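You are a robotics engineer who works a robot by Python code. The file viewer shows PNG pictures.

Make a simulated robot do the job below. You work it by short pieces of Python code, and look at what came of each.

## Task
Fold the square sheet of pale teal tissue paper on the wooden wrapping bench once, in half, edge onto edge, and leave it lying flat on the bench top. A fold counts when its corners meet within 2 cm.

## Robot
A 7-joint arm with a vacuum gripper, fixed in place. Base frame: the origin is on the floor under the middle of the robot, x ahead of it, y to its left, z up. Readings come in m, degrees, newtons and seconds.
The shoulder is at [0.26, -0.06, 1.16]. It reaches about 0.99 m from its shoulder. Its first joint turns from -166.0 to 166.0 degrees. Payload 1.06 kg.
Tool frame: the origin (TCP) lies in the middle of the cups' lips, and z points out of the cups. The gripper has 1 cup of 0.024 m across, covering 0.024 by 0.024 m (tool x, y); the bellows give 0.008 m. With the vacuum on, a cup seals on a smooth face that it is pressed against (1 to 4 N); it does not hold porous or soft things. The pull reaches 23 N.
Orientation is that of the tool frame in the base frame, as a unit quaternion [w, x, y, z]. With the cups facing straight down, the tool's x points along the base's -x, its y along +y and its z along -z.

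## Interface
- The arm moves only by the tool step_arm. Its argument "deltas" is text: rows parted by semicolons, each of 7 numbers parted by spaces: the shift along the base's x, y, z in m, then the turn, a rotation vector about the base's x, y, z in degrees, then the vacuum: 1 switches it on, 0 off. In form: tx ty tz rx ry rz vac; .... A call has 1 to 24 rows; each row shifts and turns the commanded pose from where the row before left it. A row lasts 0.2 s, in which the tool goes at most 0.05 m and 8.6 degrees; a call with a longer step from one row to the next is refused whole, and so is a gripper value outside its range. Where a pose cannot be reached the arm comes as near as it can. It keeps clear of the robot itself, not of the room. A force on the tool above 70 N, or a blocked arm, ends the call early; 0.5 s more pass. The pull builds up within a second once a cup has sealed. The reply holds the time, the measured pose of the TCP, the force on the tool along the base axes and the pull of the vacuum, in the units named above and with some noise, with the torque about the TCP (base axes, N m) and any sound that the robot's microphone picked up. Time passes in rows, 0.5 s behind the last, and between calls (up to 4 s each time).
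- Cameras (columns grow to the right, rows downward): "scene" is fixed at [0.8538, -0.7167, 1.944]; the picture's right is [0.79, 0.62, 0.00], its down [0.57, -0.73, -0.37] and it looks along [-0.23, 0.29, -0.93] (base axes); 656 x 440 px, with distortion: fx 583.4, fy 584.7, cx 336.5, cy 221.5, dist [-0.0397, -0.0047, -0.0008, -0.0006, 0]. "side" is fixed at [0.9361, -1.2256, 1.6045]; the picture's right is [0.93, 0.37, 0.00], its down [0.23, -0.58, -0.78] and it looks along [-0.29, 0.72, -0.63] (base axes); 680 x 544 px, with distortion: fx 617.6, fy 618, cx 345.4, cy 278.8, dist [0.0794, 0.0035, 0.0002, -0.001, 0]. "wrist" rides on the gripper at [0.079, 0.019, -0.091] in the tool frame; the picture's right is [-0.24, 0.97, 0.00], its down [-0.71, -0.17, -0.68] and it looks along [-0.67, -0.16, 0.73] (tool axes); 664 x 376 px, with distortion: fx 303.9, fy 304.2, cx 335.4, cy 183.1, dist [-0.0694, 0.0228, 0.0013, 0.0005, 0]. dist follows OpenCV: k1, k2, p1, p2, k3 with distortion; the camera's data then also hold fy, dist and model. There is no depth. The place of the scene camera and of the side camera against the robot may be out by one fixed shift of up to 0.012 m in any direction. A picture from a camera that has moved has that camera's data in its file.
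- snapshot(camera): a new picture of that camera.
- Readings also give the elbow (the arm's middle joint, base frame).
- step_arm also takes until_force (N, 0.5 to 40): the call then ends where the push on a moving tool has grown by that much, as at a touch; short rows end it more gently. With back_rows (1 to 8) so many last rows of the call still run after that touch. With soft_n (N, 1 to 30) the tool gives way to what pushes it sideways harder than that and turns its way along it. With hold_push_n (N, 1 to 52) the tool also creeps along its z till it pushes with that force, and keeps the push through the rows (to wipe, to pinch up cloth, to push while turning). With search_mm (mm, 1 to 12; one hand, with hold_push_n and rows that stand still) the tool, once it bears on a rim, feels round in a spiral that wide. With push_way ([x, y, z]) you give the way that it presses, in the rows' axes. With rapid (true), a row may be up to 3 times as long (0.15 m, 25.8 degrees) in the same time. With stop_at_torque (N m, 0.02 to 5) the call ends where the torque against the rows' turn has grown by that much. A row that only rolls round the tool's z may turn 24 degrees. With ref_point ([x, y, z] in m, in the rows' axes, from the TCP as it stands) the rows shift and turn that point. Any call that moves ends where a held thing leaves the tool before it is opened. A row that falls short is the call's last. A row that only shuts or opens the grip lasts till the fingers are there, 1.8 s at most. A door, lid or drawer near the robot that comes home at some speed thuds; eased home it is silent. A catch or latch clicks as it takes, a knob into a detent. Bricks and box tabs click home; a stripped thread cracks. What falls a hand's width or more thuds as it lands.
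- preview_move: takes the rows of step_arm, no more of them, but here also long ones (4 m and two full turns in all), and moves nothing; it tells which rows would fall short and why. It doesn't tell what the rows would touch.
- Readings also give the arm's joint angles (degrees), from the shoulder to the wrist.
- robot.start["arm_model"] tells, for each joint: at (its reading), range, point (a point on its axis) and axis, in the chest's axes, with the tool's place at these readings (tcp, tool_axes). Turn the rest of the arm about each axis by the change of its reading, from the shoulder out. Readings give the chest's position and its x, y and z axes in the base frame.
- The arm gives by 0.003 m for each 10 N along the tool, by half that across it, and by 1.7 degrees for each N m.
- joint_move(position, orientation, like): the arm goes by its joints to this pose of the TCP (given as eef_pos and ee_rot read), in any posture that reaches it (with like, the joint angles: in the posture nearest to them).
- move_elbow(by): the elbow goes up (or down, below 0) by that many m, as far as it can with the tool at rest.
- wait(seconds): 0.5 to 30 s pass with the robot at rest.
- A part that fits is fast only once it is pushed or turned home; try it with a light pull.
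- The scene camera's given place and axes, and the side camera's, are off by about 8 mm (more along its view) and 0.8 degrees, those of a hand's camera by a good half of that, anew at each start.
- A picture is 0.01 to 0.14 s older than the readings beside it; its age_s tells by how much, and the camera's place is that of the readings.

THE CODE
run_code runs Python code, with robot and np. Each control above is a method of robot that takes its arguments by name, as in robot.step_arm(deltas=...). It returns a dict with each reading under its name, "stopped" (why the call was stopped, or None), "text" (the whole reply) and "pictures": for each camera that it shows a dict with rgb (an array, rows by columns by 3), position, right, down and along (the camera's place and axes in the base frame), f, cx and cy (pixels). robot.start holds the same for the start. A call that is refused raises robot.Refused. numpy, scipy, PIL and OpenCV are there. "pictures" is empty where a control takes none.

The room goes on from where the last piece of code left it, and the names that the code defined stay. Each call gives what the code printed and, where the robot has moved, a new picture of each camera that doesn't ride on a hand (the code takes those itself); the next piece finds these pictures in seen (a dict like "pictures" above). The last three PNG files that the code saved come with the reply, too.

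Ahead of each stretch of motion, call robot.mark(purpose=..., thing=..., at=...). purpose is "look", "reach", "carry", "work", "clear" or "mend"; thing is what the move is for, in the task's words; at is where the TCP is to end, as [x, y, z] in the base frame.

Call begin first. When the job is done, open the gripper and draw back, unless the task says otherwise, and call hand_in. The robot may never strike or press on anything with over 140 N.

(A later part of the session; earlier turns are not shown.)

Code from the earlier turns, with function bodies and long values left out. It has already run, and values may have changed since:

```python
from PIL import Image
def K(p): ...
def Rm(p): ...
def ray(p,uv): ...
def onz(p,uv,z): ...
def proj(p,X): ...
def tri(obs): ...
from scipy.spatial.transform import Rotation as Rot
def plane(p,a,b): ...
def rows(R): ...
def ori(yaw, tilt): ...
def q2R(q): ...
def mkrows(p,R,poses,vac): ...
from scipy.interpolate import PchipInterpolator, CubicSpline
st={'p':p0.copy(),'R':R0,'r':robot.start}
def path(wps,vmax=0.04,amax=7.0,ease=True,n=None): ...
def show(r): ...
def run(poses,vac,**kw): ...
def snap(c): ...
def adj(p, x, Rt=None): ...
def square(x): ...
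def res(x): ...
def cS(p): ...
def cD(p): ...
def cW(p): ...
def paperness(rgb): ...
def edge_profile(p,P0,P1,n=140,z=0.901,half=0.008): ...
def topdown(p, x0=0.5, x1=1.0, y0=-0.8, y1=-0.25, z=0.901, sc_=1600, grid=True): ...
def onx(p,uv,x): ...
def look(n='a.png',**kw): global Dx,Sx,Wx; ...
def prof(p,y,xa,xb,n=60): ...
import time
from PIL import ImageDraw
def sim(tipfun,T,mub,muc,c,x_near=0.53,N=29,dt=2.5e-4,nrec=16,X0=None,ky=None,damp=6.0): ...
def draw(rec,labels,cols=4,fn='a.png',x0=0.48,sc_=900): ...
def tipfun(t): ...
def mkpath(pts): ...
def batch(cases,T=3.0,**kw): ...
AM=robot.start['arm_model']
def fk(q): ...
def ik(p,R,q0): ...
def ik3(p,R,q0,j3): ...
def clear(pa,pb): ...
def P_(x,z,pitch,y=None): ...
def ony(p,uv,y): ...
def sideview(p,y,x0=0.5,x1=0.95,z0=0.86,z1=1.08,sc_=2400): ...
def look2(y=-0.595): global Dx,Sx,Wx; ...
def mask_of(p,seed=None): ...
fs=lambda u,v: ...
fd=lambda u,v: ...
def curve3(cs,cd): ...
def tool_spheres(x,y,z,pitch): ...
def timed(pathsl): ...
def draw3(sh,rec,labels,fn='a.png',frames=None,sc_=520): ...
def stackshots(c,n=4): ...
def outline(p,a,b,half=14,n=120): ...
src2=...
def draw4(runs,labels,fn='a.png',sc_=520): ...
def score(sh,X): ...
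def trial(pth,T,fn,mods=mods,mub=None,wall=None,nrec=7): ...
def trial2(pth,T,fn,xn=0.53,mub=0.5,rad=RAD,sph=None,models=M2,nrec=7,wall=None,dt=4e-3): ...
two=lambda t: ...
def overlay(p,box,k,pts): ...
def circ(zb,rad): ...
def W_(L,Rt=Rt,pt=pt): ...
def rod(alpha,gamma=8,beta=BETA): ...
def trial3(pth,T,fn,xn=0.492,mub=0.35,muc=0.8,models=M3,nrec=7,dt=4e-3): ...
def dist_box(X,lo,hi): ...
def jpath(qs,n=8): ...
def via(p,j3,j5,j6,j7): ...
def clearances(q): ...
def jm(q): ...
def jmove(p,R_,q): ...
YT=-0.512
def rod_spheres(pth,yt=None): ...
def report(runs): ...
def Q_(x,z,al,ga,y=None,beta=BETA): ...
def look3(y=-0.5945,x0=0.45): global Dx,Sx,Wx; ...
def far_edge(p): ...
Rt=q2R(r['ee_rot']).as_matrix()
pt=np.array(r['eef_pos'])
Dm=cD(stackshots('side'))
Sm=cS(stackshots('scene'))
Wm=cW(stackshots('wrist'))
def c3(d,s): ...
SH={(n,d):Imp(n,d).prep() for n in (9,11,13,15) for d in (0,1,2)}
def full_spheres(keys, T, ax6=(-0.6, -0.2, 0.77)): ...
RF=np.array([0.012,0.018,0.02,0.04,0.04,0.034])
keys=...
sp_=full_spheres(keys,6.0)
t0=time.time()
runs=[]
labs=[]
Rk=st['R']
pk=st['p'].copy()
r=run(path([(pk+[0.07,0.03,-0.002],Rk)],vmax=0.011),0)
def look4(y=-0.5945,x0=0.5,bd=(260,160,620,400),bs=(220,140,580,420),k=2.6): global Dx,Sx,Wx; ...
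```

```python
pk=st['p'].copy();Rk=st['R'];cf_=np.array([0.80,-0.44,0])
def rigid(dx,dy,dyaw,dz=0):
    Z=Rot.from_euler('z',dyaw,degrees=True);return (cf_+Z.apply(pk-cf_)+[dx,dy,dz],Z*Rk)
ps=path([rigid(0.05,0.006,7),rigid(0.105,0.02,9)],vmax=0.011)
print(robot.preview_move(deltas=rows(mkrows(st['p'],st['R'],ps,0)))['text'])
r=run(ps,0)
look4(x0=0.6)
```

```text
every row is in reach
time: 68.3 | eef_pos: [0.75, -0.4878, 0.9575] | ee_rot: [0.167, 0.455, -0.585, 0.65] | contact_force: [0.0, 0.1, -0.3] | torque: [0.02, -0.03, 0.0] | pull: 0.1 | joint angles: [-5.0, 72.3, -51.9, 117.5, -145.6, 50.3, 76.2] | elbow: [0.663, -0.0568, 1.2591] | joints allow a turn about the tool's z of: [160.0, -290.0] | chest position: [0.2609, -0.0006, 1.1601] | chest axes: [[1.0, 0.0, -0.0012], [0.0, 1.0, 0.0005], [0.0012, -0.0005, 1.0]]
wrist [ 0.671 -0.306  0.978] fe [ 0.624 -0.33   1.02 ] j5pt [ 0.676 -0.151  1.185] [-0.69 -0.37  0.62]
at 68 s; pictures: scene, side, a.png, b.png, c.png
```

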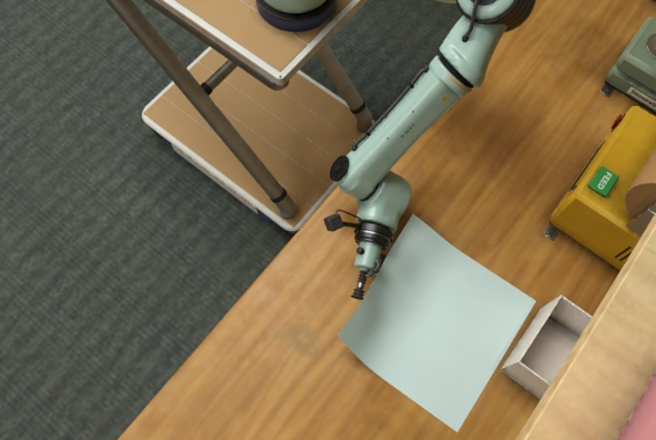

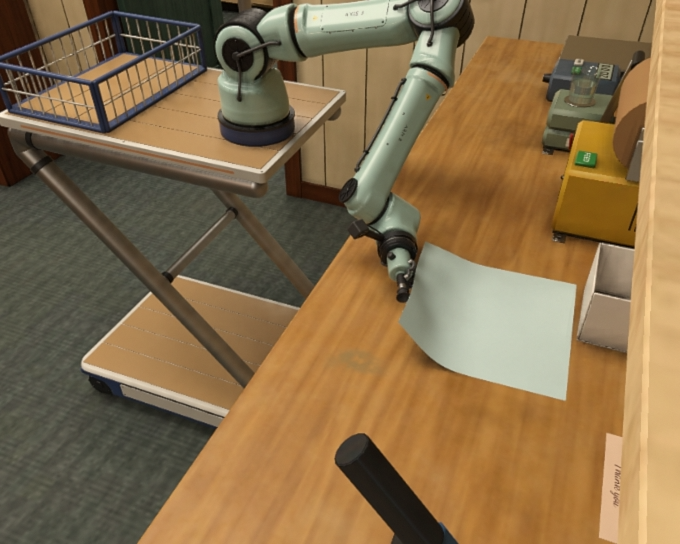

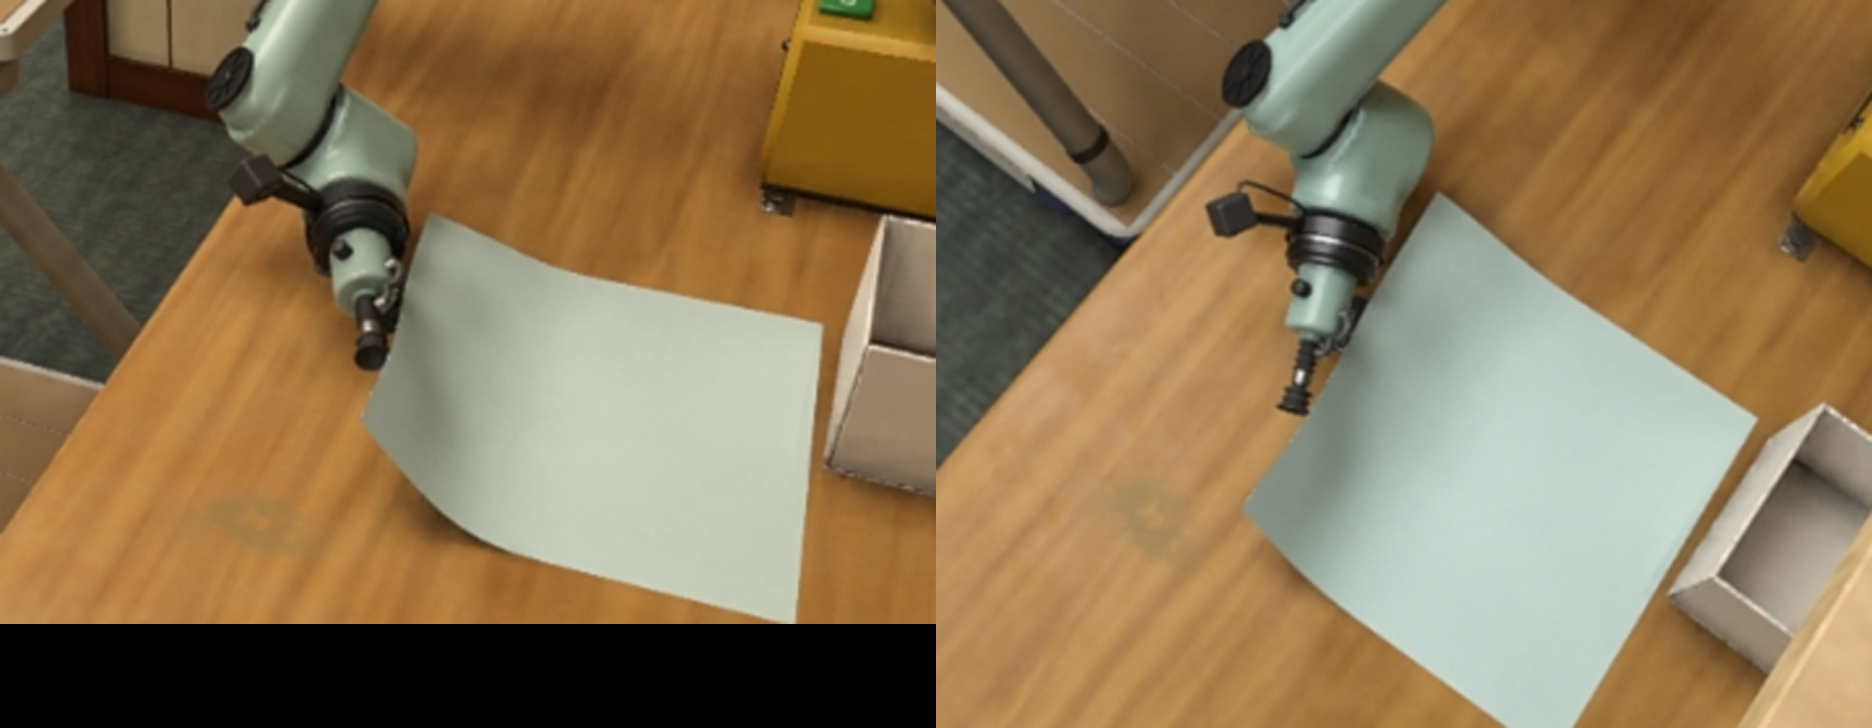

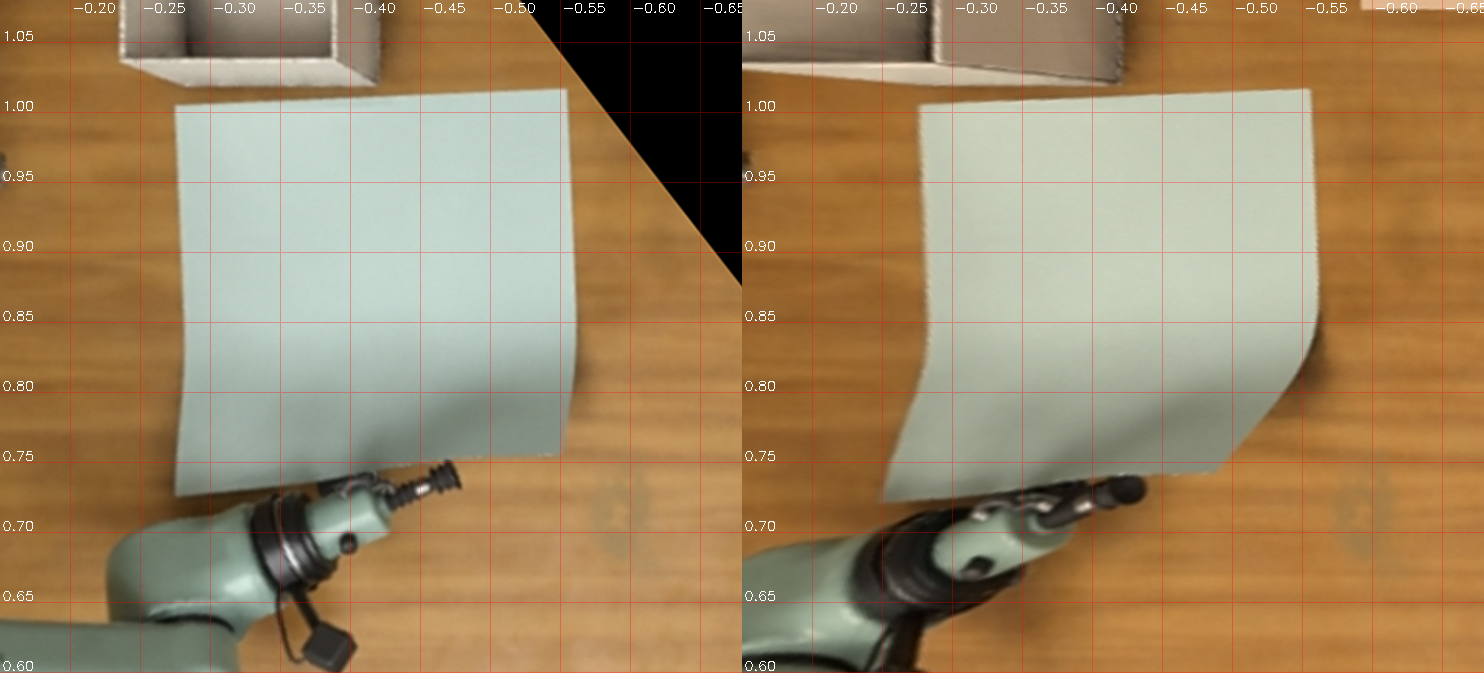

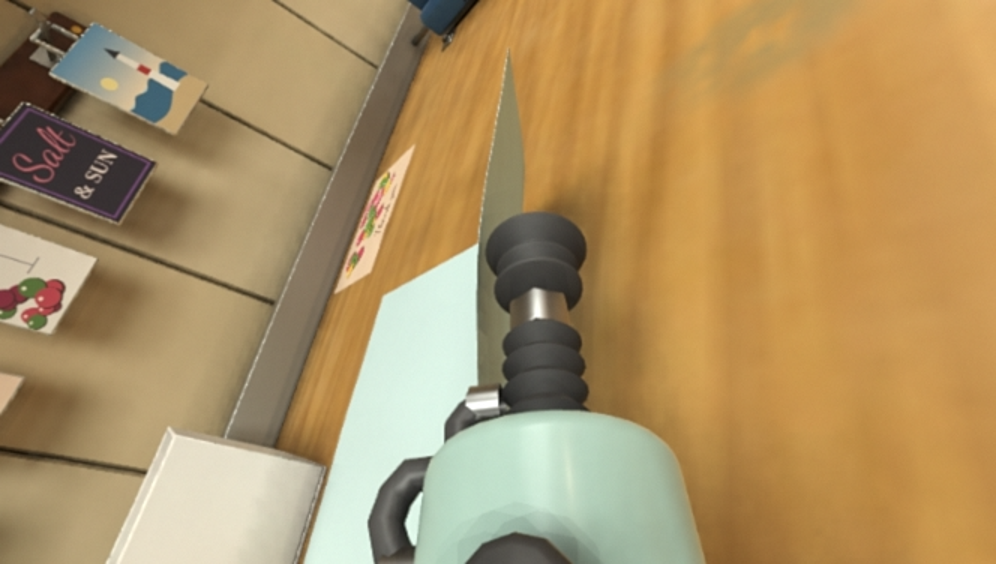

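```python
import inspect
print(st['p'], st['R'])
look4()
```

```text
[ 0.74958936 -0.48713816  0.958     ] Rotation.from_matrix(array([[-0.53047912, -0.74844667,  0.39801945],
                            [-0.31177474, -0.26435861, -0.9126396 ],
                            [ 0.78828194, -0.60822866, -0.09311004]]))
wrist [ 0.671 -0.306  0.978] fe [ 0.624 -0.33   1.02 ] j5pt [ 0.676 -0.151  1.185] [-0.69 -0.37  0.62]
at 68 s; pictures: a.png, b.png, c.png
```

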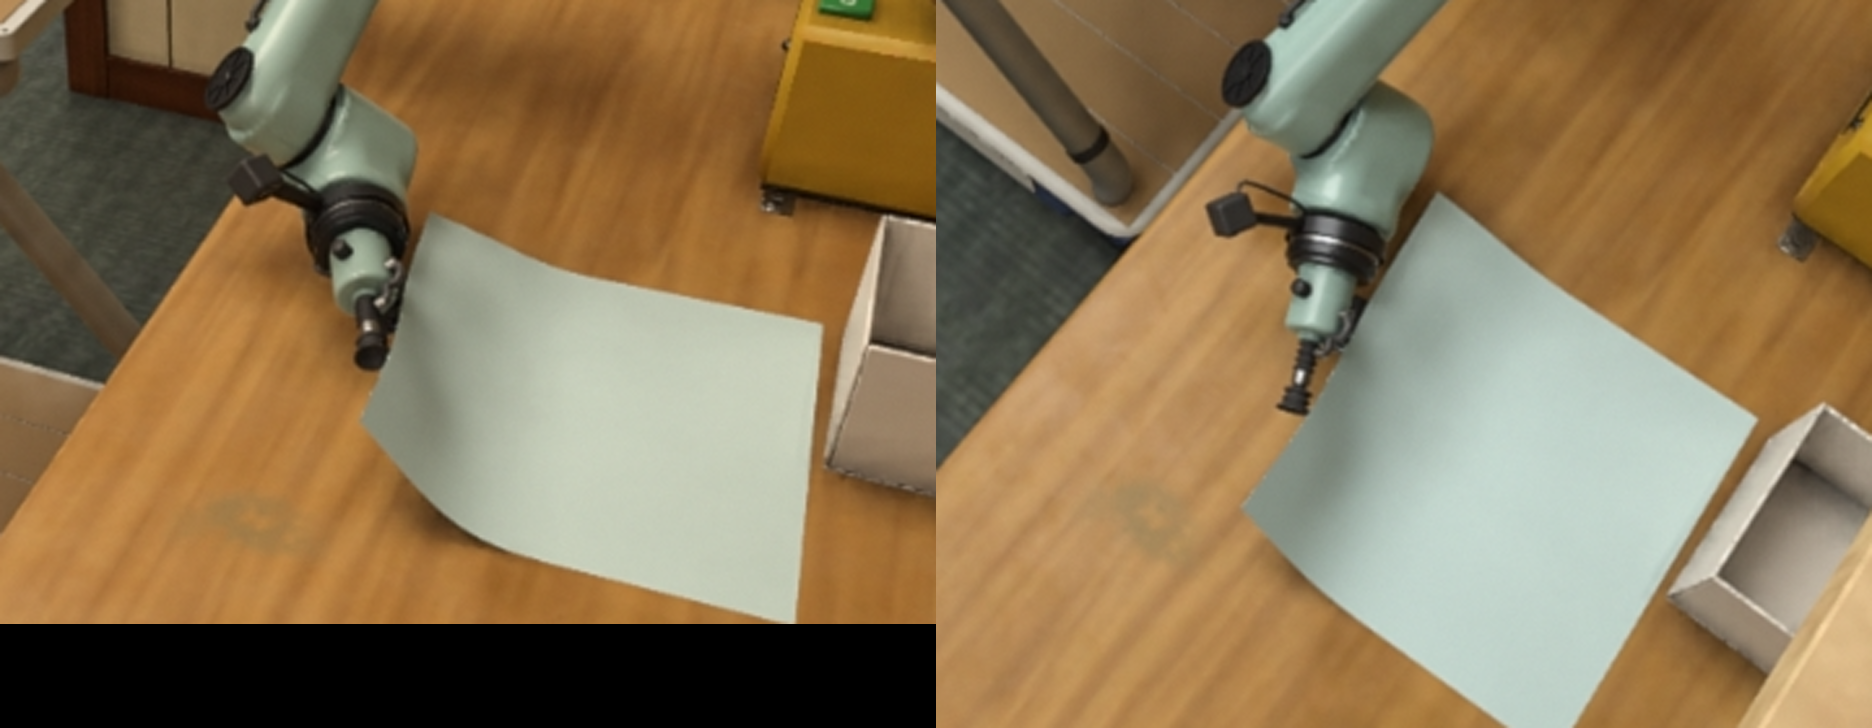

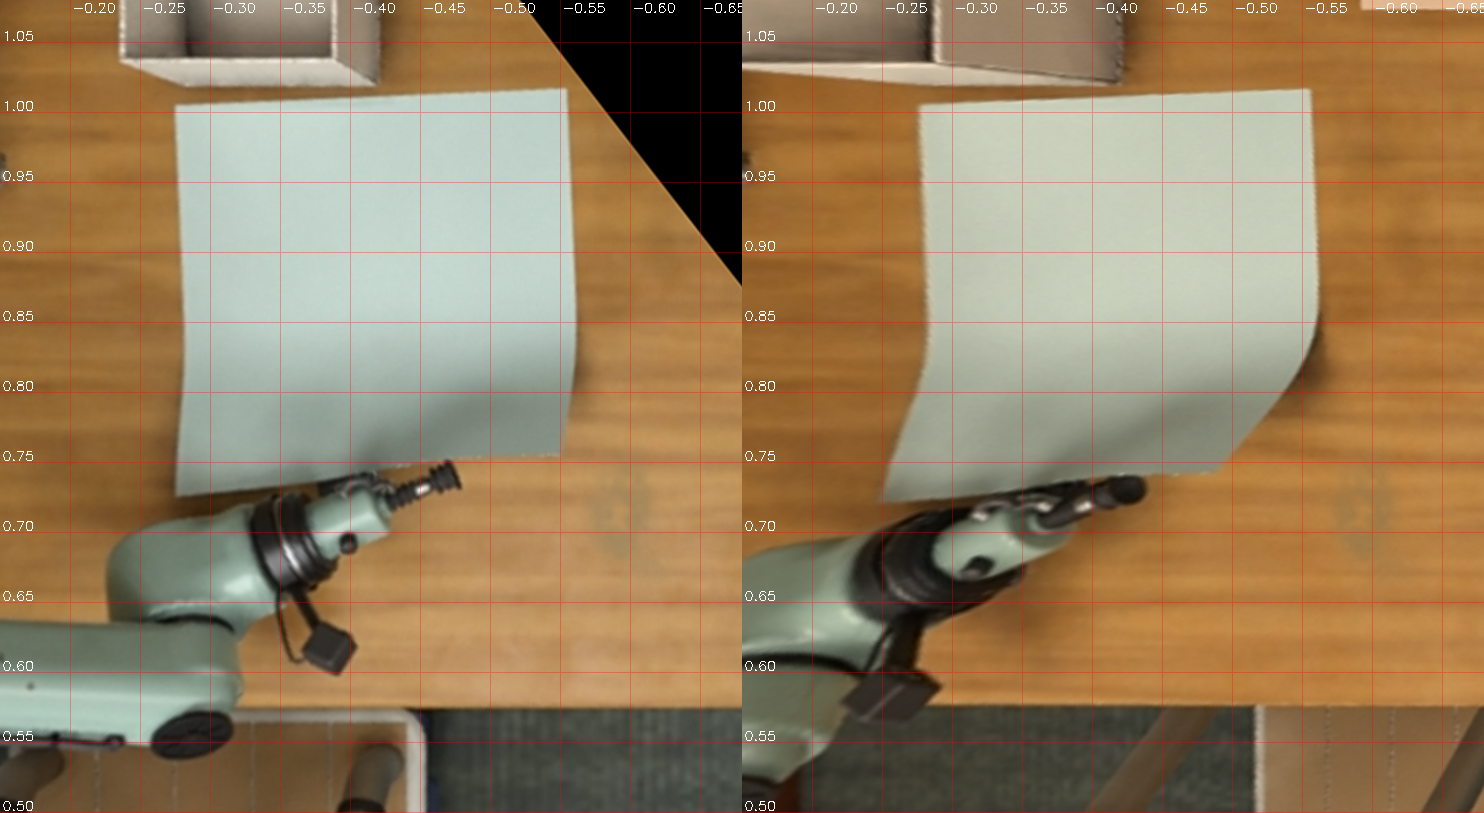

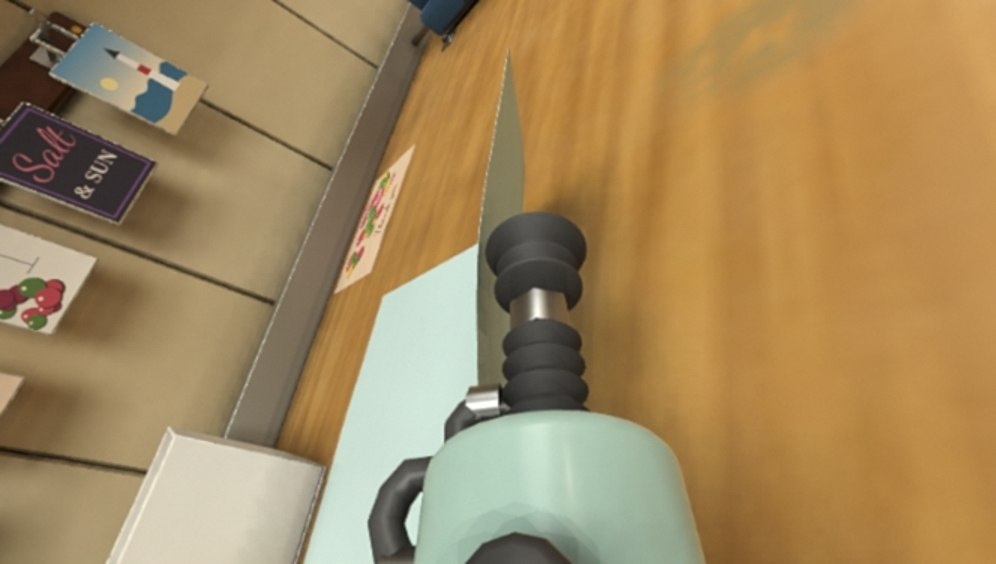

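```python
def sim2(pathf,T,mur,c,rad,X0,wall=1.021,mub=0.2,dt=2.5e-4,nrec=20,damp=6.0,ky=None,roll=None):
    mur,c,rad=[np.array(a,float) for a in (mur,c,rad)];Bn=len(mur);N=X0.shape[-1];h=0.28/(N-1)
    X=np.zeros((Bn,N),complex)+X0;V=np.zeros_like(X);m=h/9.81;Bk=(c**3/h)[:,None];th0=np.zeros((Bn,N-2))
    ks=2000.;kn=400.;ft=np.zeros(Bn);fb=np.zeros((Bn,N));rec=[];Cp=None;bi=np.arange(Bn);ns=int(T/dt);ap=None
    for it in range(ns+1):
        t=it/ns;C,ang=pathf(t);C=C+0*bi;ang=ang+0*bi
        Vc=(C-Cp)/dt if Cp is not None else 0*C;Cp=C;w=(ang-ap)/dt if ap is not None else 0*ang;ap=ang
        E=np.diff(X,axis=1);l=np.abs(E);Tn=E/l;dV=np.diff(V,axis=1)
        f=(ks*(l-h)+0.3*(dV*Tn.conj()).real)*Tn
        th=np.angle(Tn[:,1:]*Tn[:,:-1].conj())
        if ky is not None:
            e=th-th0;th0+=e-np.clip(e,-ky*h,ky*h)
        om=(dV*Tn.conj()).imag/l
        Mo=Bk*((th-th0)+0.0003*np.diff(om,axis=1))
        q=np.zeros((Bn,N-1));q[:,1:]-=Mo;q[:,:-1]+=Mo
        f=f-1j*Tn*q/l
        F=np.zeros_like(X);F[:,:-1]+=f;F[:,1:]-=f
        F+=-1j*h-damp*m*V
        floor=np.where(np.arange(N)<N//2-2,0.001,0)[None]*(X.real>0.88)
        n_=np.maximum(-(X.imag-floor)*kn-0.5*V.imag*(X.imag<floor),0)
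        fb=np.clip(fb-kn*V.real*dt,-mub*n_,mub*n_)
        F+=1j*n_+fb
        F-=np.maximum((X.real-wall)*kn+0.3*V.real*(X.real>wall),0)*(X.imag<0.098)
        s=np.clip(((C[:,None]-X[:,:-1])*Tn.conj()).real/l,0,1)
        Dv=X[:,:-1]+s*E-C[:,None];k=np.abs(Dv[:,:N//2+2]).argmin(1)
        d=Dv[bi,k];ss=s[bi,k];ad=np.abs(d)+1e-9;nn=d/ad
        vr=(V[bi,k]*(1-ss)+V[bi,k+1]*ss-Vc)*nn.conj()-1j*w*rad
        pen=rad-ad;fn=np.maximum(kn*pen-0.3*vr.real,0)*(pen>0)
        ft=np.clip(ft-kn*vr.imag*dt,-mur*fn,mur*fn);G=(fn+1j*ft)*nn
        F[bi,k]+=G*(1-ss);F[bi,k+1]+=G*ss
        V=V+F/m*dt;X=X+V*dt
        if it%(ns//nrec)==0: rec.append((X.copy(),C.copy(),(k+ss)*h,fn.copy(),rad))
    return rec
def draw2(rec,labels,cols=3,fn='a.png',x0=0.70,sc_=1700):
    Bn=len(labels);Wd,H=int(0.35*sc_),int(0.19*sc_);im=Image.new('RGB',(Wd*cols,H*((Bn+cols-1)//cols)),'white');dr=ImageDraw.Draw(im)
    for b in range(Bn):
        ox,oy=(b%cols)*Wd,(b//cols)*H
        f=lambda z:(ox+(z.real-x0)*sc_,oy+H-15-z.imag*sc_)
        dr.line([f(0.7+0j),f(1.021+0j),f(1.021+0.098j)],fill='brown');dr.text((ox+4,oy+2),labels[b]+' s:'+' '.join(f'{r[2][b]*1000:.0f}' for r in rec[::2]),fill='black')
        for i,(X,C,s,fn_,rad) in enumerate(rec):
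            a=i/(len(rec)-1);col=(int(255*a),0,int(255*(1-a)))
            dr.line([f(z) for z in X[b]],fill=col,width=2 if i==len(rec)-1 else 1);x,y=f(C[b]);r=rad[b]*sc_
            dr.ellipse([x-r,y-r,x+r,y+r],outline=(0,160,0))
    im.save(fn)
N_=29;h_=0.28/(N_-1)
ang=np.interp(np.arange(N_-1)*h_+h_/2,[0,0.04,0.08,0.12,0.14,0.28],[44,40,26,6,0,0])
X0=np.r_[0,np.cumsum(h_*np.exp(-1j*np.radians(ang)))];X0=X0-X0[-1]+1.012
print(X0[0])
c0=X0[0]+0.004*np.exp(-1j*np.radians(44))-0.0125*np.exp(1j*np.radians(46));print(c0)
def pf(keysets):
    fs=[]
    for K in keysets:
        K=np.array(K,float);d=np.r_[0,np.cumsum(np.hypot(*np.diff(K[:,:2],axis=0).T)+1e-4)]
        fs.append(PchipInterpolator(d/d[-1],K)(np.linspace(0,1,1001)))
    A=np.array(fs)
    def f(t):
        t=min(max((t-0.04)/0.92,0),1);i=min(int(t*1000),999);a=t*1000-i;v=A[:,i]*(1-a)+A[:,i+1]*a
        return v[:,0]+1j*v[:,1],-np.radians(v[:,2])
    return f
s0=(c0.real,c0.imag,50)
P={'A':[s0,(0.79,0.05,50),(0.86,0.10,90),(0.93,0.08,110),(0.975,0.03,110)],
   'B':[s0,(0.79,0.06,50),(0.84,0.085,70),(0.89,0.09,90),(0.93,0.065,110),(0.95,0.015,110)],
   'C':[s0,(0.80,0.06,50),(0.85,0.07,70),(0.90,0.07,90),(0.93,0.05,110),(0.94,0.015,110)],
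   'D':[s0,(0.80,0.075,50),(0.85,0.10,70),(0.90,0.10,90),(0.93,0.07,110),(0.94,0.015,110)]}
ks_=[];mu=[];lab=[]
for n,K in P.items():
    for m_ in (0.2,0.6,1.2): ks_.append(K);mu.append(m_);lab.append(f'{n} mu{m_}')
import time;t0=time.time()
rec=sim2(pf(ks_),8,mu,[0.063]*len(mu),[0.012]*len(mu),X0);print(time.time()-t0)
draw2(rec,lab)
print(AM['range'])
```

```text
(0.7505777905677005+0.060514359145986775j)
(0.7447719201383176+0.04874397815991764j)
19.95442819595337
[[-164.0, 164.0], [-84.0, 118.0], [-147.0, 147.0], [2.0, 147.0], [-164.0, 164.0], [-115.0, 115.0], [-172.0, 172.0]]
at 68 s; pictures: a.png
```

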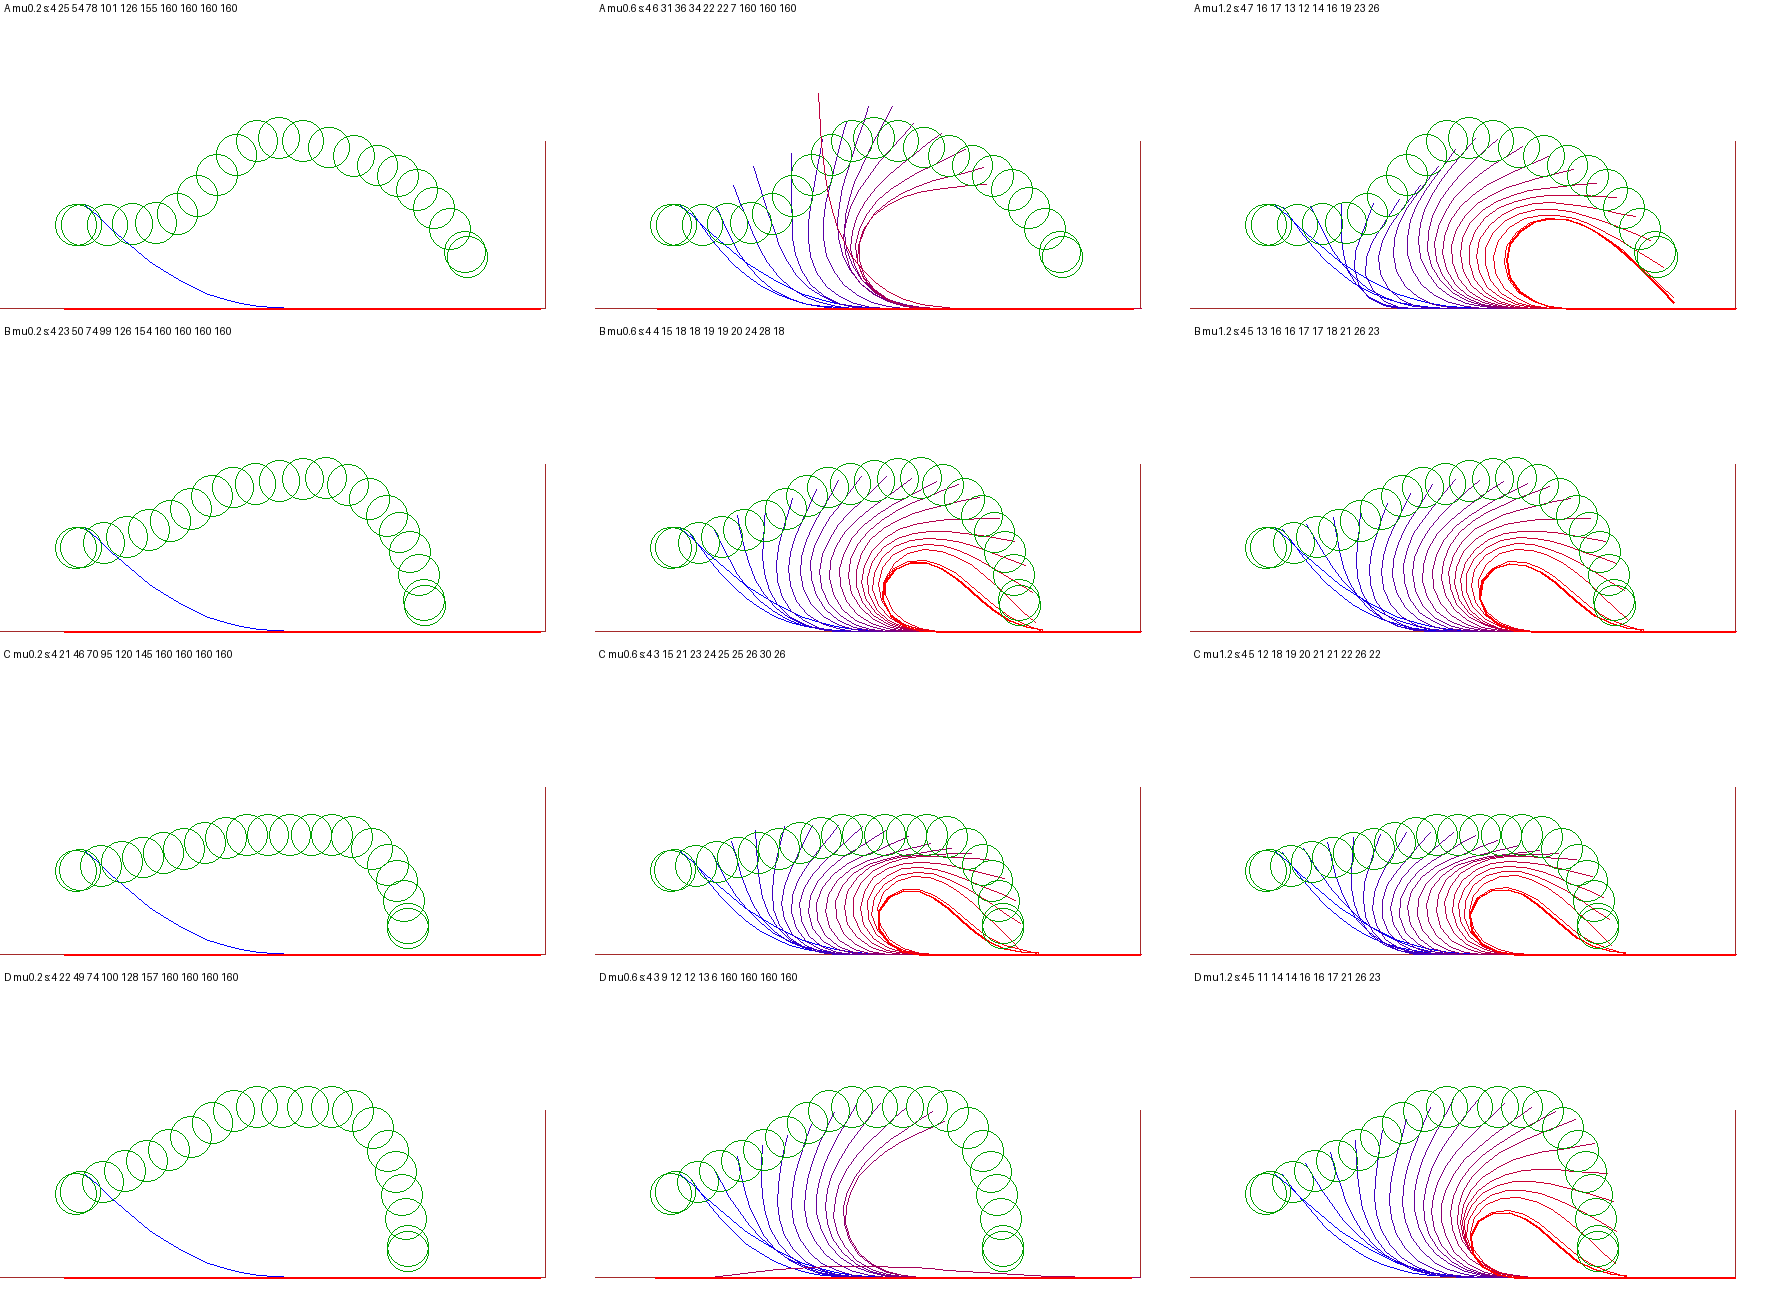

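```python
s_=SH[13,0];print({k:(getattr(v,'shape',v)) for k,v in vars(s_).items()})
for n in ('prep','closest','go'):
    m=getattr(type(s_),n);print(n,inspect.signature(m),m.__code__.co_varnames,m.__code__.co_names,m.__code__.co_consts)
print(type(s_).__mro__)
import os;print(os.cpu_count())
try:
    import numba;print('numba')
except Exception as e: print(e)
import shutil;print(shutil.which('gcc'),shutil.which('cc'))
```

```text
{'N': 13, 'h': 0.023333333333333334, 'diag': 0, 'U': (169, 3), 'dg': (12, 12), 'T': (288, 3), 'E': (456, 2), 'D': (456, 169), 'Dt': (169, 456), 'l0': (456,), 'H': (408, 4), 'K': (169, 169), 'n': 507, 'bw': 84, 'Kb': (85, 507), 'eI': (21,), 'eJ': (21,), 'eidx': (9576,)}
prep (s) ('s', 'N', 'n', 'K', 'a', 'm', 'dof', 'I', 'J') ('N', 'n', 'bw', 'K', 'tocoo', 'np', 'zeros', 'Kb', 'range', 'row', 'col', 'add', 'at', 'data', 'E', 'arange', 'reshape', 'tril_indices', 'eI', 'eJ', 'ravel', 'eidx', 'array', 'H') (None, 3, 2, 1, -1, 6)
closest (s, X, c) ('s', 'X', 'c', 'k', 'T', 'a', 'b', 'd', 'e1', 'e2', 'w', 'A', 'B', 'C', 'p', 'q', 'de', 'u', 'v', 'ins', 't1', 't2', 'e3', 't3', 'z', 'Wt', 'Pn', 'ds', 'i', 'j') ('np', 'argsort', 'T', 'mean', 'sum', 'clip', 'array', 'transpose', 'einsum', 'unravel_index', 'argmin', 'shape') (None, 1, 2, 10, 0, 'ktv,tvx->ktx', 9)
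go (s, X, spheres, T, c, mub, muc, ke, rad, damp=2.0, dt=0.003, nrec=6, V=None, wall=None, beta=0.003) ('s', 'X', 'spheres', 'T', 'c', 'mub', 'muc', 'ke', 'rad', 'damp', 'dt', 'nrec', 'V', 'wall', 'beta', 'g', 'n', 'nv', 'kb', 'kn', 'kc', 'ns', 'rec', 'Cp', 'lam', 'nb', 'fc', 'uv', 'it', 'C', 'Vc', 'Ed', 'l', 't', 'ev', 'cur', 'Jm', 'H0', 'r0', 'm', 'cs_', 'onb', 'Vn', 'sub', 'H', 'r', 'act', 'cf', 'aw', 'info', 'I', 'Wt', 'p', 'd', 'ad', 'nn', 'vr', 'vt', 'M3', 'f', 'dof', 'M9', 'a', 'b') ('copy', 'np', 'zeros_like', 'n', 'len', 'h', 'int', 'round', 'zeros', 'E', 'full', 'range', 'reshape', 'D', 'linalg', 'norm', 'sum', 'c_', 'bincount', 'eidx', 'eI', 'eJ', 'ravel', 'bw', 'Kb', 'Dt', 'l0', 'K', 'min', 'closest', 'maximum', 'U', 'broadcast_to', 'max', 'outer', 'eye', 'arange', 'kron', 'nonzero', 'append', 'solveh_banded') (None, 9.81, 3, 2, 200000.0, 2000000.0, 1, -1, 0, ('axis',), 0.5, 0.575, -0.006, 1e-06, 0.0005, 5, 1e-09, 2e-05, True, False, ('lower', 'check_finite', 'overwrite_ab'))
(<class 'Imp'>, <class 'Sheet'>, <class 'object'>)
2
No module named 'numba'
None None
at 68 s; pictures: none, as the robot has not moved
```

```python
import scipy.sparse as sp
from scipy.linalg import solveh_banded
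class Sh3:
    def __init__(s,N=13,diag=2):
        s.N=N;h=s.h=0.28/(N-1);I,J=np.meshgrid(range(N),range(N),indexing='ij');s.U=np.c_[I.ravel()*h,J.ravel()*h,0*I.ravel()]  # (s from near edge, t from right edge)
        T=[]
        for i in range(N-1):
            for j in range(N-1):
                a,b,c,d=i*N+j,(i+1)*N+j,(i+1)*N+j+1,i*N+j+1
                if diag==0 or (diag==2 and (i+j)%2==0): T+=[(a,b,c),(a,c,d)]
                else: T+=[(a,b,d),(b,c,d)]
        s.T=np.array(T);ed={}
        for t in T:
            for k in range(3): ed.setdefault(tuple(sorted((t[k],t[(k+1)%3]))),[]).append(t[(k+2)%3])
        s.E=np.array(list(ed));n=N*N;ne=len(s.E)
        s.D=sp.csr_matrix((np.r_[np.ones(ne),-np.ones(ne)],(np.r_[0:ne,0:ne],np.r_[s.E[:,1],s.E[:,0]])),shape=(ne,n));s.Dt=s.D.T.tocsr();s.l0=np.linalg.norm(s.D@s.U,axis=1)
        K=np.zeros((n,n));cot=lambda a,b:a@b/np.linalg.norm(np.cross(a,b));U=s.U
        for (a,b),o in ed.items():
            if len(o)<2: continue
            c,d=o;e0=U[b]-U[a];c01=cot(e0,U[c]-U[a]);c02=cot(e0,U[d]-U[a]);c03=cot(-e0,U[c]-U[b]);c04=cot(-e0,U[d]-U[b])
            k=np.array([c03+c04,c01+c02,-c01-c03,-c02-c04]);K[np.ix_([a,b,c,d],[a,b,c,d])]+=np.outer(k,k)/h**2
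        s.K=sp.csr_matrix(K);s.bw=3*(2*N+2)+2;Kc=sp.coo_matrix(np.tril(K));s.Kb=np.zeros((s.bw+1,3*n))
        for a in range(3): np.add.at(s.Kb,(3*(Kc.row-Kc.col),3*Kc.col+a),Kc.data)
        dof=(3*s.E[:,:,None]+np.arange(3)).reshape(-1,6);s.eI,s.eJ=np.tril_indices(6);s.eidx=((dof[:,s.eI]-dof[:,s.eJ])*3*n+dof[:,s.eJ]).ravel()
        w=np.ones(N);w[[0,-1]]=0.5;s.m=np.outer(w,w).ravel()
    closest=type(SH[13,0]).closest
    def go(s,X,sph,T,c,mub,mus,rad,dt=0.004,nrec=8,damp=6.,ke=1e6,wall=(1.021,-0.418,-0.283)):
        X=X.copy();V=0*X;n=len(X);kb=c**3*9.81/s.h**2;kn=2e5;kc=1e6;ns=int(round(T/dt));rec=[];Cp,Op=sph(0);lam=np.zeros(len(s.E));m=s.m
        fl=0.9+0.001*(s.U[:,0]<0.12);nb=np.zeros(n);fc={};N=s.N
        for it in range(ns+1):
            C,O=sph(it/ns);Vc=(C-Cp)/dt;Om=(O*Op.inv()).as_rotvec()/dt;Cp=C;Op=O
            Ed=s.D@X;l=np.linalg.norm(Ed,axis=1);t=Ed/l[:,None];f=ke*(l-s.l0);geo=np.maximum(lam,0)/l
            Jm=(ke-geo)[:,None,None]*t[:,:,None]*t[:,None,:]+geo[:,None,None]*np.eye(3)
            J6=np.block([[Jm,-Jm],[-Jm,Jm]]);H0=np.bincount(s.eidx,J6[:,s.eI,s.eJ].ravel(),minlength=(s.bw+1)*3*n).reshape(s.bw+1,-1)*dt*dt+s.Kb*kb*(dt*dt+0.003*dt)
            H0[0]+=np.repeat(m,3)*(1+damp*dt)
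            r0=m[:,None]*V+dt*(-s.Dt@(f[:,None]*t)-kb*(s.K@X));r0[:,2]-=dt*9.81*m
            cs=[];info=[]
            for k in range(len(C)):
                if np.linalg.norm(X-C[k],axis=1).min()>rad[k]+s.h: info.append(None);continue
                I,Wt,p=s.cl(X,C[k]);d=p-C[k];ad=np.linalg.norm(d);info.append((Wt@s.U[I])[:2] if ad<rad[k]+0.0005 else None)
                if ad<rad[k]+0.001: cs.append((k,I,Wt,d/ad,rad[k]-ad,Vc[k]+np.cross(Om,d),mus[k]))
            if wall:
                far=np.arange(n-N,n);Y=X[far,1]
                for q,yy in enumerate(np.linspace(wall[1],wall[2],4)):
                    j=np.searchsorted(Y,yy)-1
                    if 0<=j<N-1:
                        a=(yy-Y[j])/(Y[j+1]-Y[j]);I=far[j:j+2];Wt=np.array([1-a,a]);pen=Wt@X[I,0]-wall[0]
                        if pen>-0.001: cs.append((100+q,I,Wt,np.array([-1.,0,0]),pen,np.zeros(3),mub))
            Vn=V;pz=fl-X[:,2]
            for sub in range(3):
                H=H0.copy();r=r0.copy();act=(pz-dt*Vn[:,2]>0)
                H[0,2::3]+=act*kn*dt*dt;r[:,2]+=act*kn*dt*pz
                cf=mub*nb/np.maximum(np.hypot(Vn[:,0],Vn[:,1]),5e-4)*dt;H[0,0::3]+=cf;H[0,1::3]+=cf;ac=[]
                for (k,I,Wt,nn,pen,vc,mu) in cs:
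                    vr=Wt@Vn[I]-vc;a=pen-dt*vr@nn>0;ac.append(a)
                    if not a: continue
                    vt=np.linalg.norm(vr-nn*(vr@nn));M3=kc*dt*dt*np.outer(nn,nn)+dt*mu*fc.get(k,0)/max(vt,2e-4)*(np.eye(3)-np.outer(nn,nn))
                    r[I]+=Wt[:,None]*(dt*kc*pen*nn+M3@vc);dof=(3*I[:,None]+np.arange(3)).ravel();M9=np.kron(np.outer(Wt,Wt),M3)
                    aa,bb=np.nonzero(dof[:,None]>=dof[None]);H[dof[aa]-dof[bb],dof[bb]]+=M9[aa,bb]
                Vn=solveh_banded(H,r.ravel(),lower=True,check_finite=False,overwrite_ab=True).reshape(-1,3)
                nb=0.5*nb+0.5*np.maximum(kn*(pz-dt*Vn[:,2]),0)*act
                for a,(k,I,Wt,nn,pen,vc,mu) in zip(ac,cs): fc[k]=0.5*fc.get(k,0)+0.5*a*max(kc*(pen-dt*(Wt@Vn[I]-vc)@nn),0)
            V=Vn;lam=0.7*lam+0.3*(f+ke*dt*((s.D@V)*t).sum(1));X=X+dt*V
            if it%(ns//nrec)==0: rec.append((X.copy(),C.copy(),info))
        return rec
    def cl(s,X,c):
        k=np.argsort(((X[s.T].mean(1)-c)**2).sum(1))[:10];T=s.T[k];a,b,d=X[T[:,0]],X[T[:,1]],X[T[:,2]];e1=b-a;e2=d-a;w=c-a
        A=(e1*e1).sum(1);B=(e1*e2).sum(1);C=(e2*e2).sum(1);p=(w*e1).sum(1);q=(w*e2).sum(1);de=A*C-B*B;u=(C*p-B*q)/de;v=(A*q-B*p)/de;ins=(u>=0)&(v>=0)&(u+v<=1)
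        t1=np.clip(p/A,0,1);t2=np.clip(q/C,0,1);e3=d-b;t3=np.clip(((c-b)*e3).sum(1)/(e3*e3).sum(1),0,1);z=0*u
        Wt=np.array([[1-u-v,u,v],[1-t1,t1,z],[1-t2,z,t2],[z,1-t3,t3]]).transpose(0,2,1);Pn=np.einsum('ktv,tvx->ktx',Wt,X[T]);ds=((Pn-c)**2).sum(2);ds[0,~ins]=9
        i,j=np.unravel_index(ds.argmin(),ds.shape);return T[j],Wt[i,j],Pn[i,j]
S3=Sh3(13,2)
def init3(S):
    N=S.N;X=np.zeros((N,N,3))
    for j in range(N):
        a=np.interp(np.arange(N-1)*S.h+S.h/2,[0,0.04,0.08,0.12,0.14,0.28],[44,40,26,6,0,0])*0.95
        z=np.r_[0,np.cumsum(S.h*np.exp(-1j*np.radians(a)))];z=z-z[-1]
        X[:,j]=np.c_[z.real,np.full(N,j*S.h-0.14),z.imag]
    return Rot.from_euler('z',2.4,degrees=True).apply(X.reshape(-1,3))+[1.011,-0.415,0.9]
def Rk(al,yaw,be):  # roll, yaw of the tool axis from -y toward +x, slope down
    base=Rot.from_matrix(np.array([[-1,0,0],[0,0,-1],[0,-1,0.]]).T)
    return Rot.from_euler('z',yaw,degrees=True)*Rot.from_euler('x',be,degrees=True)*Rot.from_euler('y',al,degrees=True)*base
a_=st['R'].as_matrix()[:,2];yaw0=np.degrees(np.arctan2(a_[0],-a_[1]));be0=np.degrees(np.arcsin(-a_[2]))
al0=min(np.arange(0,90,0.1),key=lambda a:(Rk(a,yaw0,be0)*st['R'].inv()).magnitude());print(al0,yaw0,be0,np.degrees((Rk(al0,yaw0,be0)*st['R'].inv()).magnitude()))
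# reach and posture along a first guess of the sweep
K=[(0.7496,-0.487,0.958,al0,yaw0,be0),(0.80,-0.48,0.965,60,20,6),(0.85,-0.48,0.975,75,12,6),(0.90,-0.48,0.975,90,12,8),(0.95,-0.48,0.96,100,20,14),(0.99,-0.48,0.92,100,30,25)]
q=np.array(st['r']['joint angles'])
for k in K:
    q=ik3(np.array(k[:3]),Rk(*k[3:]),q,-52);a,b,pts,axs=fk(q);print(q.round(0),np.linalg.norm(a-k[:3]).round(4),pts[5].round(3),axs[5].round(2),pts[3].round(2))
```

```text
52.300000000000004 23.562929568199788 5.342550853252878 0.04666351556470193
[  -5.   73.  -52.  117. -146.   51.   76.] 0.0 [ 0.671 -0.306  0.976] [-0.69 -0.37  0.62] [ 0.66 -0.06  1.26]
[  -8.   73.  -52.  111. -135.   41.   59.] 0.0 [ 0.733 -0.295  0.986] [-0.8  -0.35  0.49] [ 0.66 -0.04  1.26]
[ -10.   77.  -52.  100. -107.   33.   22.] 0.0 [ 0.809 -0.287  0.996] [-0.97 -0.22  0.12] [ 0.67 -0.02  1.23]
[ -9.  80. -52.  90. -94.  30.  -7.] 0.0 [ 0.859 -0.288  1.003] [-0.97 -0.19 -0.12] [ 0.67 -0.03  1.21]
[  -5.   80.  -52.   83. -104.   22.  -13.] 0.0 [ 0.884 -0.299  1.008] [-0.94 -0.33 -0.05] [ 0.67 -0.05  1.21]
[   1.   81.  -52.   72. -135.    7.   10.] 0.0 [ 0.9   -0.325  1.004] [-0.74 -0.6   0.31] [ 0.67 -0.1   1.2 ]
at 68 s; pictures: none, as the robot has not moved
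```

```python
RAD=np.array([0.012,0.018,0.018,0.012,0.012,0.04,0.04,0.034])
def toolpath(K,q0=None,M=40):
    K=np.array(K,float);d=np.r_[0,np.cumsum(np.maximum(np.linalg.norm(np.diff(K[:,:3],axis=0),axis=1),0.002*np.abs(np.diff(K[:,3:],axis=0)).max(1))+1e-4)]
    fK=PchipInterpolator(d/d[-1],K);q=np.array(st['r']['joint angles'] if q0 is None else q0);ax=[];tt=np.linspace(0,1,M)
    for k in fK(tt):
        q=ik3(k[:3],Rk(*k[3:]),q,-52);ax.append(fk(q)[3][5])
    fa=PchipInterpolator(tt,np.array(ax))
    def f(t):
        t=min(max((t-0.06)/0.9,0),1);k=fK(t);R=Rk(*k[3:]);Mx=R.as_matrix();a=Mx[:,2];x=Mx[:,0];p=k[:3];e=fa(t);wc=p-0.198*a
        return np.array([p-0.004*a,p-0.067*a,p-0.09*a,p-0.064*a-0.031*x,p-0.082*a-0.031*x,wc-0.02*e,wc+0.02*e,p-0.16*a]),R
    return f
def draw5(runs,labels,fn='a.png'):
    nf=max(len(r) for _,r in runs);Wd=215;H=330;sc=560
    im=Image.new('RGB',(Wd*nf,H*len(runs)),'white');dr=ImageDraw.Draw(im)
    for b,(S,rec) in enumerate(runs):
        N=S.N
        for k,(X,C,info) in enumerate(rec):
            G=X.reshape(N,N,3)
            if not np.isfinite(G).all(): continue
            f1=lambda P:(k*Wd+(P[0]-0.66)*sc,b*H+125-(P[2]-0.9)*sc);f2=lambda P:(k*Wd+(P[0]-0.66)*sc,b*H+130-(P[1]+0.24)*sc)
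            for f in (f1,f2):
                for i in range(0,N,2): dr.line([f(p) for p in G[:,i]],fill=(120,180,180));dr.line([f(p) for p in G[i]],fill=(120,180,180))
                dr.line([f(p) for p in G[:,0]],fill='black',width=2);dr.line([f(p) for p in G[:,-1]],fill='orange',width=2);dr.line([f(p) for p in G[0]],fill='red',width=2)
                for c_,r_,i_ in zip(C,RAD,info):
                    x,y=f(c_);r=r_*sc;dr.ellipse([x-r,y-r,x+r,y+r],outline='blue' if i_ is not None else (200,200,200))
            dr.line([f2([1.021,-0.418]),f2([1.021,-0.283])],fill='brown',width=2)
            dr.text((k*Wd+3,b*H+14),' '.join(f'{n}:{i_[0]*1000:.0f},{i_[1]*1000:.0f}' for n,i_ in enumerate(info) if i_ is not None),fill='black')
        dr.text((3,b*H+2),labels[b],fill='black')
    im.save(fn)
k0=(0.7496,-0.487,0.9575,al0,yaw0,be0)
OPT={'housing':[k0,(0.80,-0.487,0.965,55,23,6),(0.85,-0.487,0.975,75,12,4),(0.90,-0.487,0.975,90,10,6),(0.95,-0.487,0.96,100,15,12),(0.99,-0.487,0.92,100,30,20)],
 'cupbox':[k0,(0.80,-0.487,0.965,45,23,6),(0.85,-0.487,0.975,60,23,6),(0.90,-0.487,0.975,80,23,8),(0.95,-0.487,0.96,100,25,14),(0.99,-0.487,0.92,100,30,25)],
 'cupleft':[k0,(0.80,-0.47,0.965,45,23,6),(0.85,-0.45,0.975,60,23,6),(0.90,-0.44,0.975,80,23,8),(0.95,-0.44,0.96,100,25,14),(0.99,-0.44,0.92,100,30,25)]}
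X3=init3(S3);
# start with the edge just over the cup
X3[:,0]-=0.003
runs=[];t0=time.time()
for n,K in OPT.items():
    rec=S3.go(X3,toolpath(K),7,0.063,0.2,[1.0]+[0.2]*7,RAD);runs.append((S3,rec));print(n,time.time()-t0)
draw5(runs,list(OPT))
```

```text
housing 17.88963508605957
cupbox 34.94179844856262
cupleft 50.99692344665527
at 68 s; pictures: a.png
```

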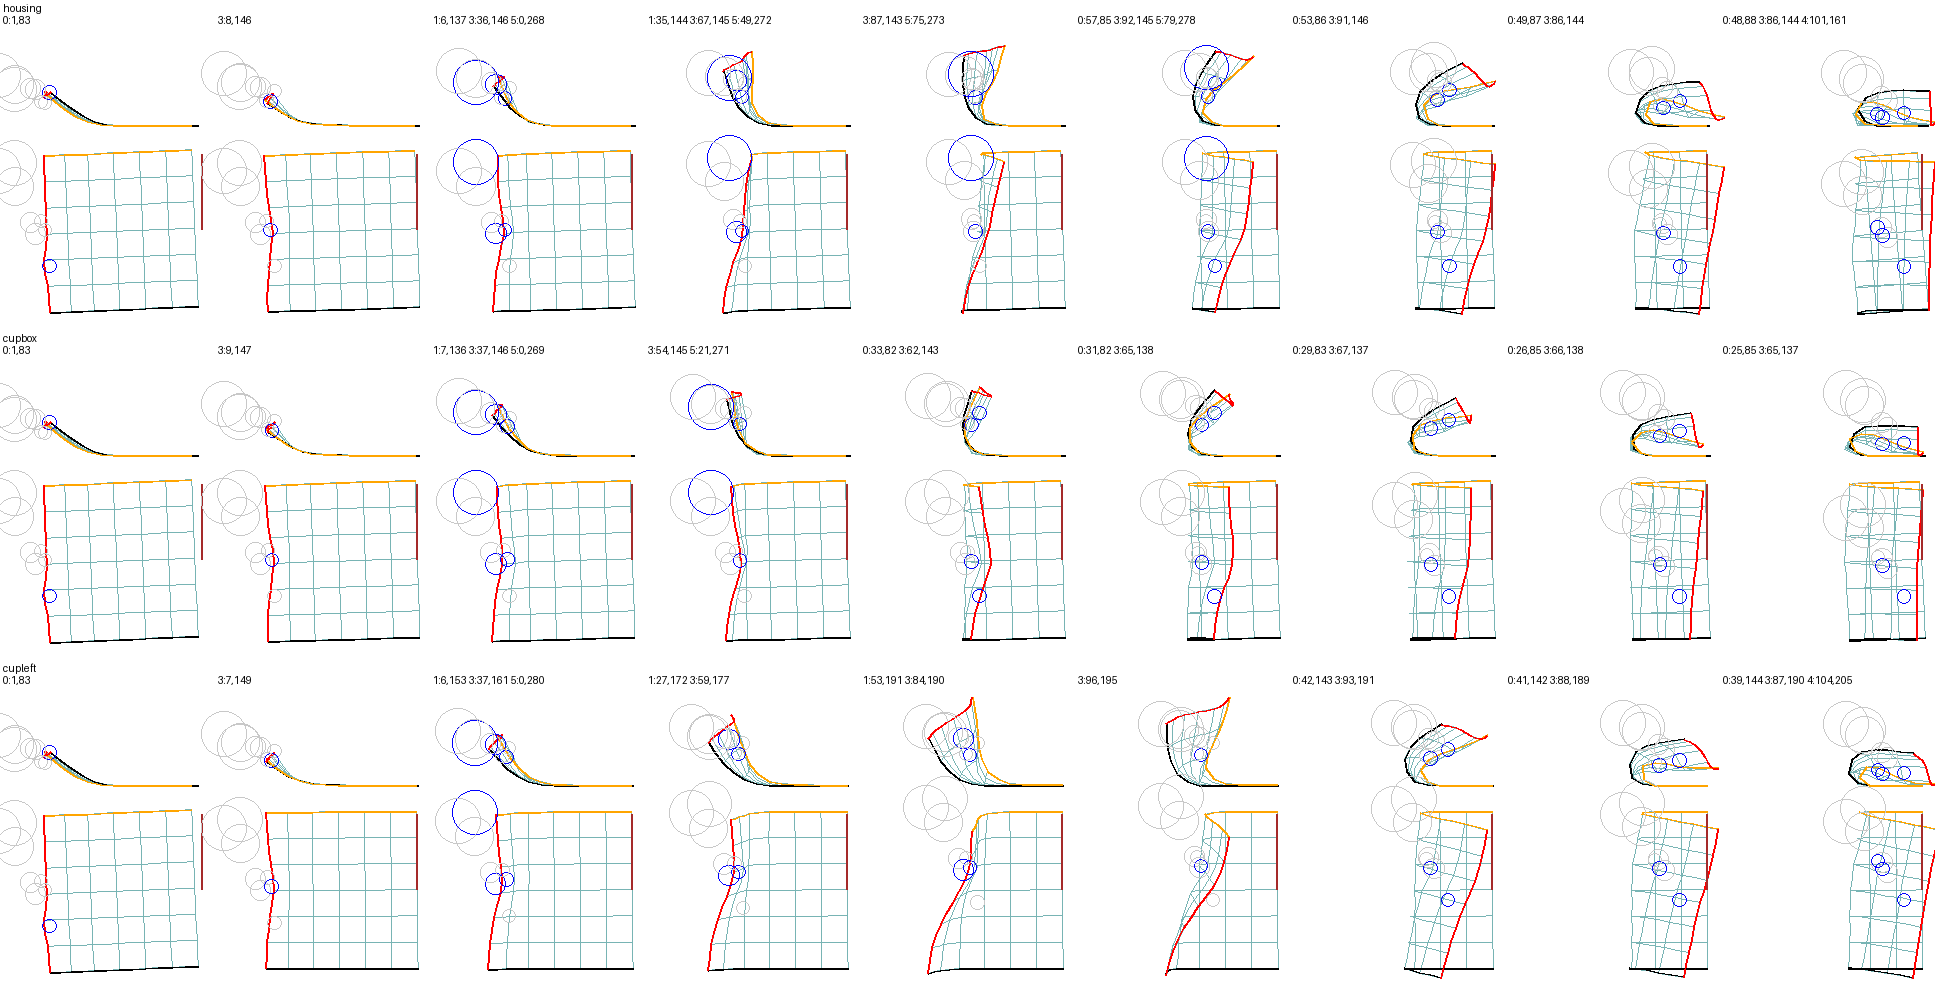

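```python
def P_(k): return (np.array(k[:3],float),Rk(*k[3:]))
def look5(bd=(330,130,680,420),bs=(290,140,640,440)): look4(x0=0.66,bd=bd,bs=bs,k=2.7)
k1=(0.779,-0.487,0.961,47,23.5,5.5)
robot.mark(purpose='work',thing='sheet of tissue paper',at=list(k1[:3]))
ps=path([P_(k1)],vmax=0.005,amax=3);print(len(ps))
run(ps,0);look5()
```

```text
8
time: 70.5 | eef_pos: [0.7787, -0.4876, 0.9607] | ee_rot: [0.136, 0.427, -0.605, 0.658] | contact_force: [0.4, 0.3, 0.6] | torque: [0.01, -0.01, 0.01] | pull: 0.0 | joint angles: [-4.7, 71.7, -50.7, 113.6, -142.8, 47.9, 77.2] | elbow: [0.6621, -0.0561, 1.265] | joints allow a turn about the tool's z of: [160.0, -290.0] | chest position: [0.2609, -0.0007, 1.1602] | chest axes: [[1.0, 0.0, -0.0012], [0.0, 1.0, 0.0006], [0.0012, -0.0006, 1.0]]
wrist [ 0.7   -0.306  0.982] fe [ 0.65  -0.332  1.02 ] j5pt [ 0.684 -0.151  1.189] [-0.74 -0.38  0.56]
at 70 s; pictures: scene, side, a.png, b.png, c.png
```

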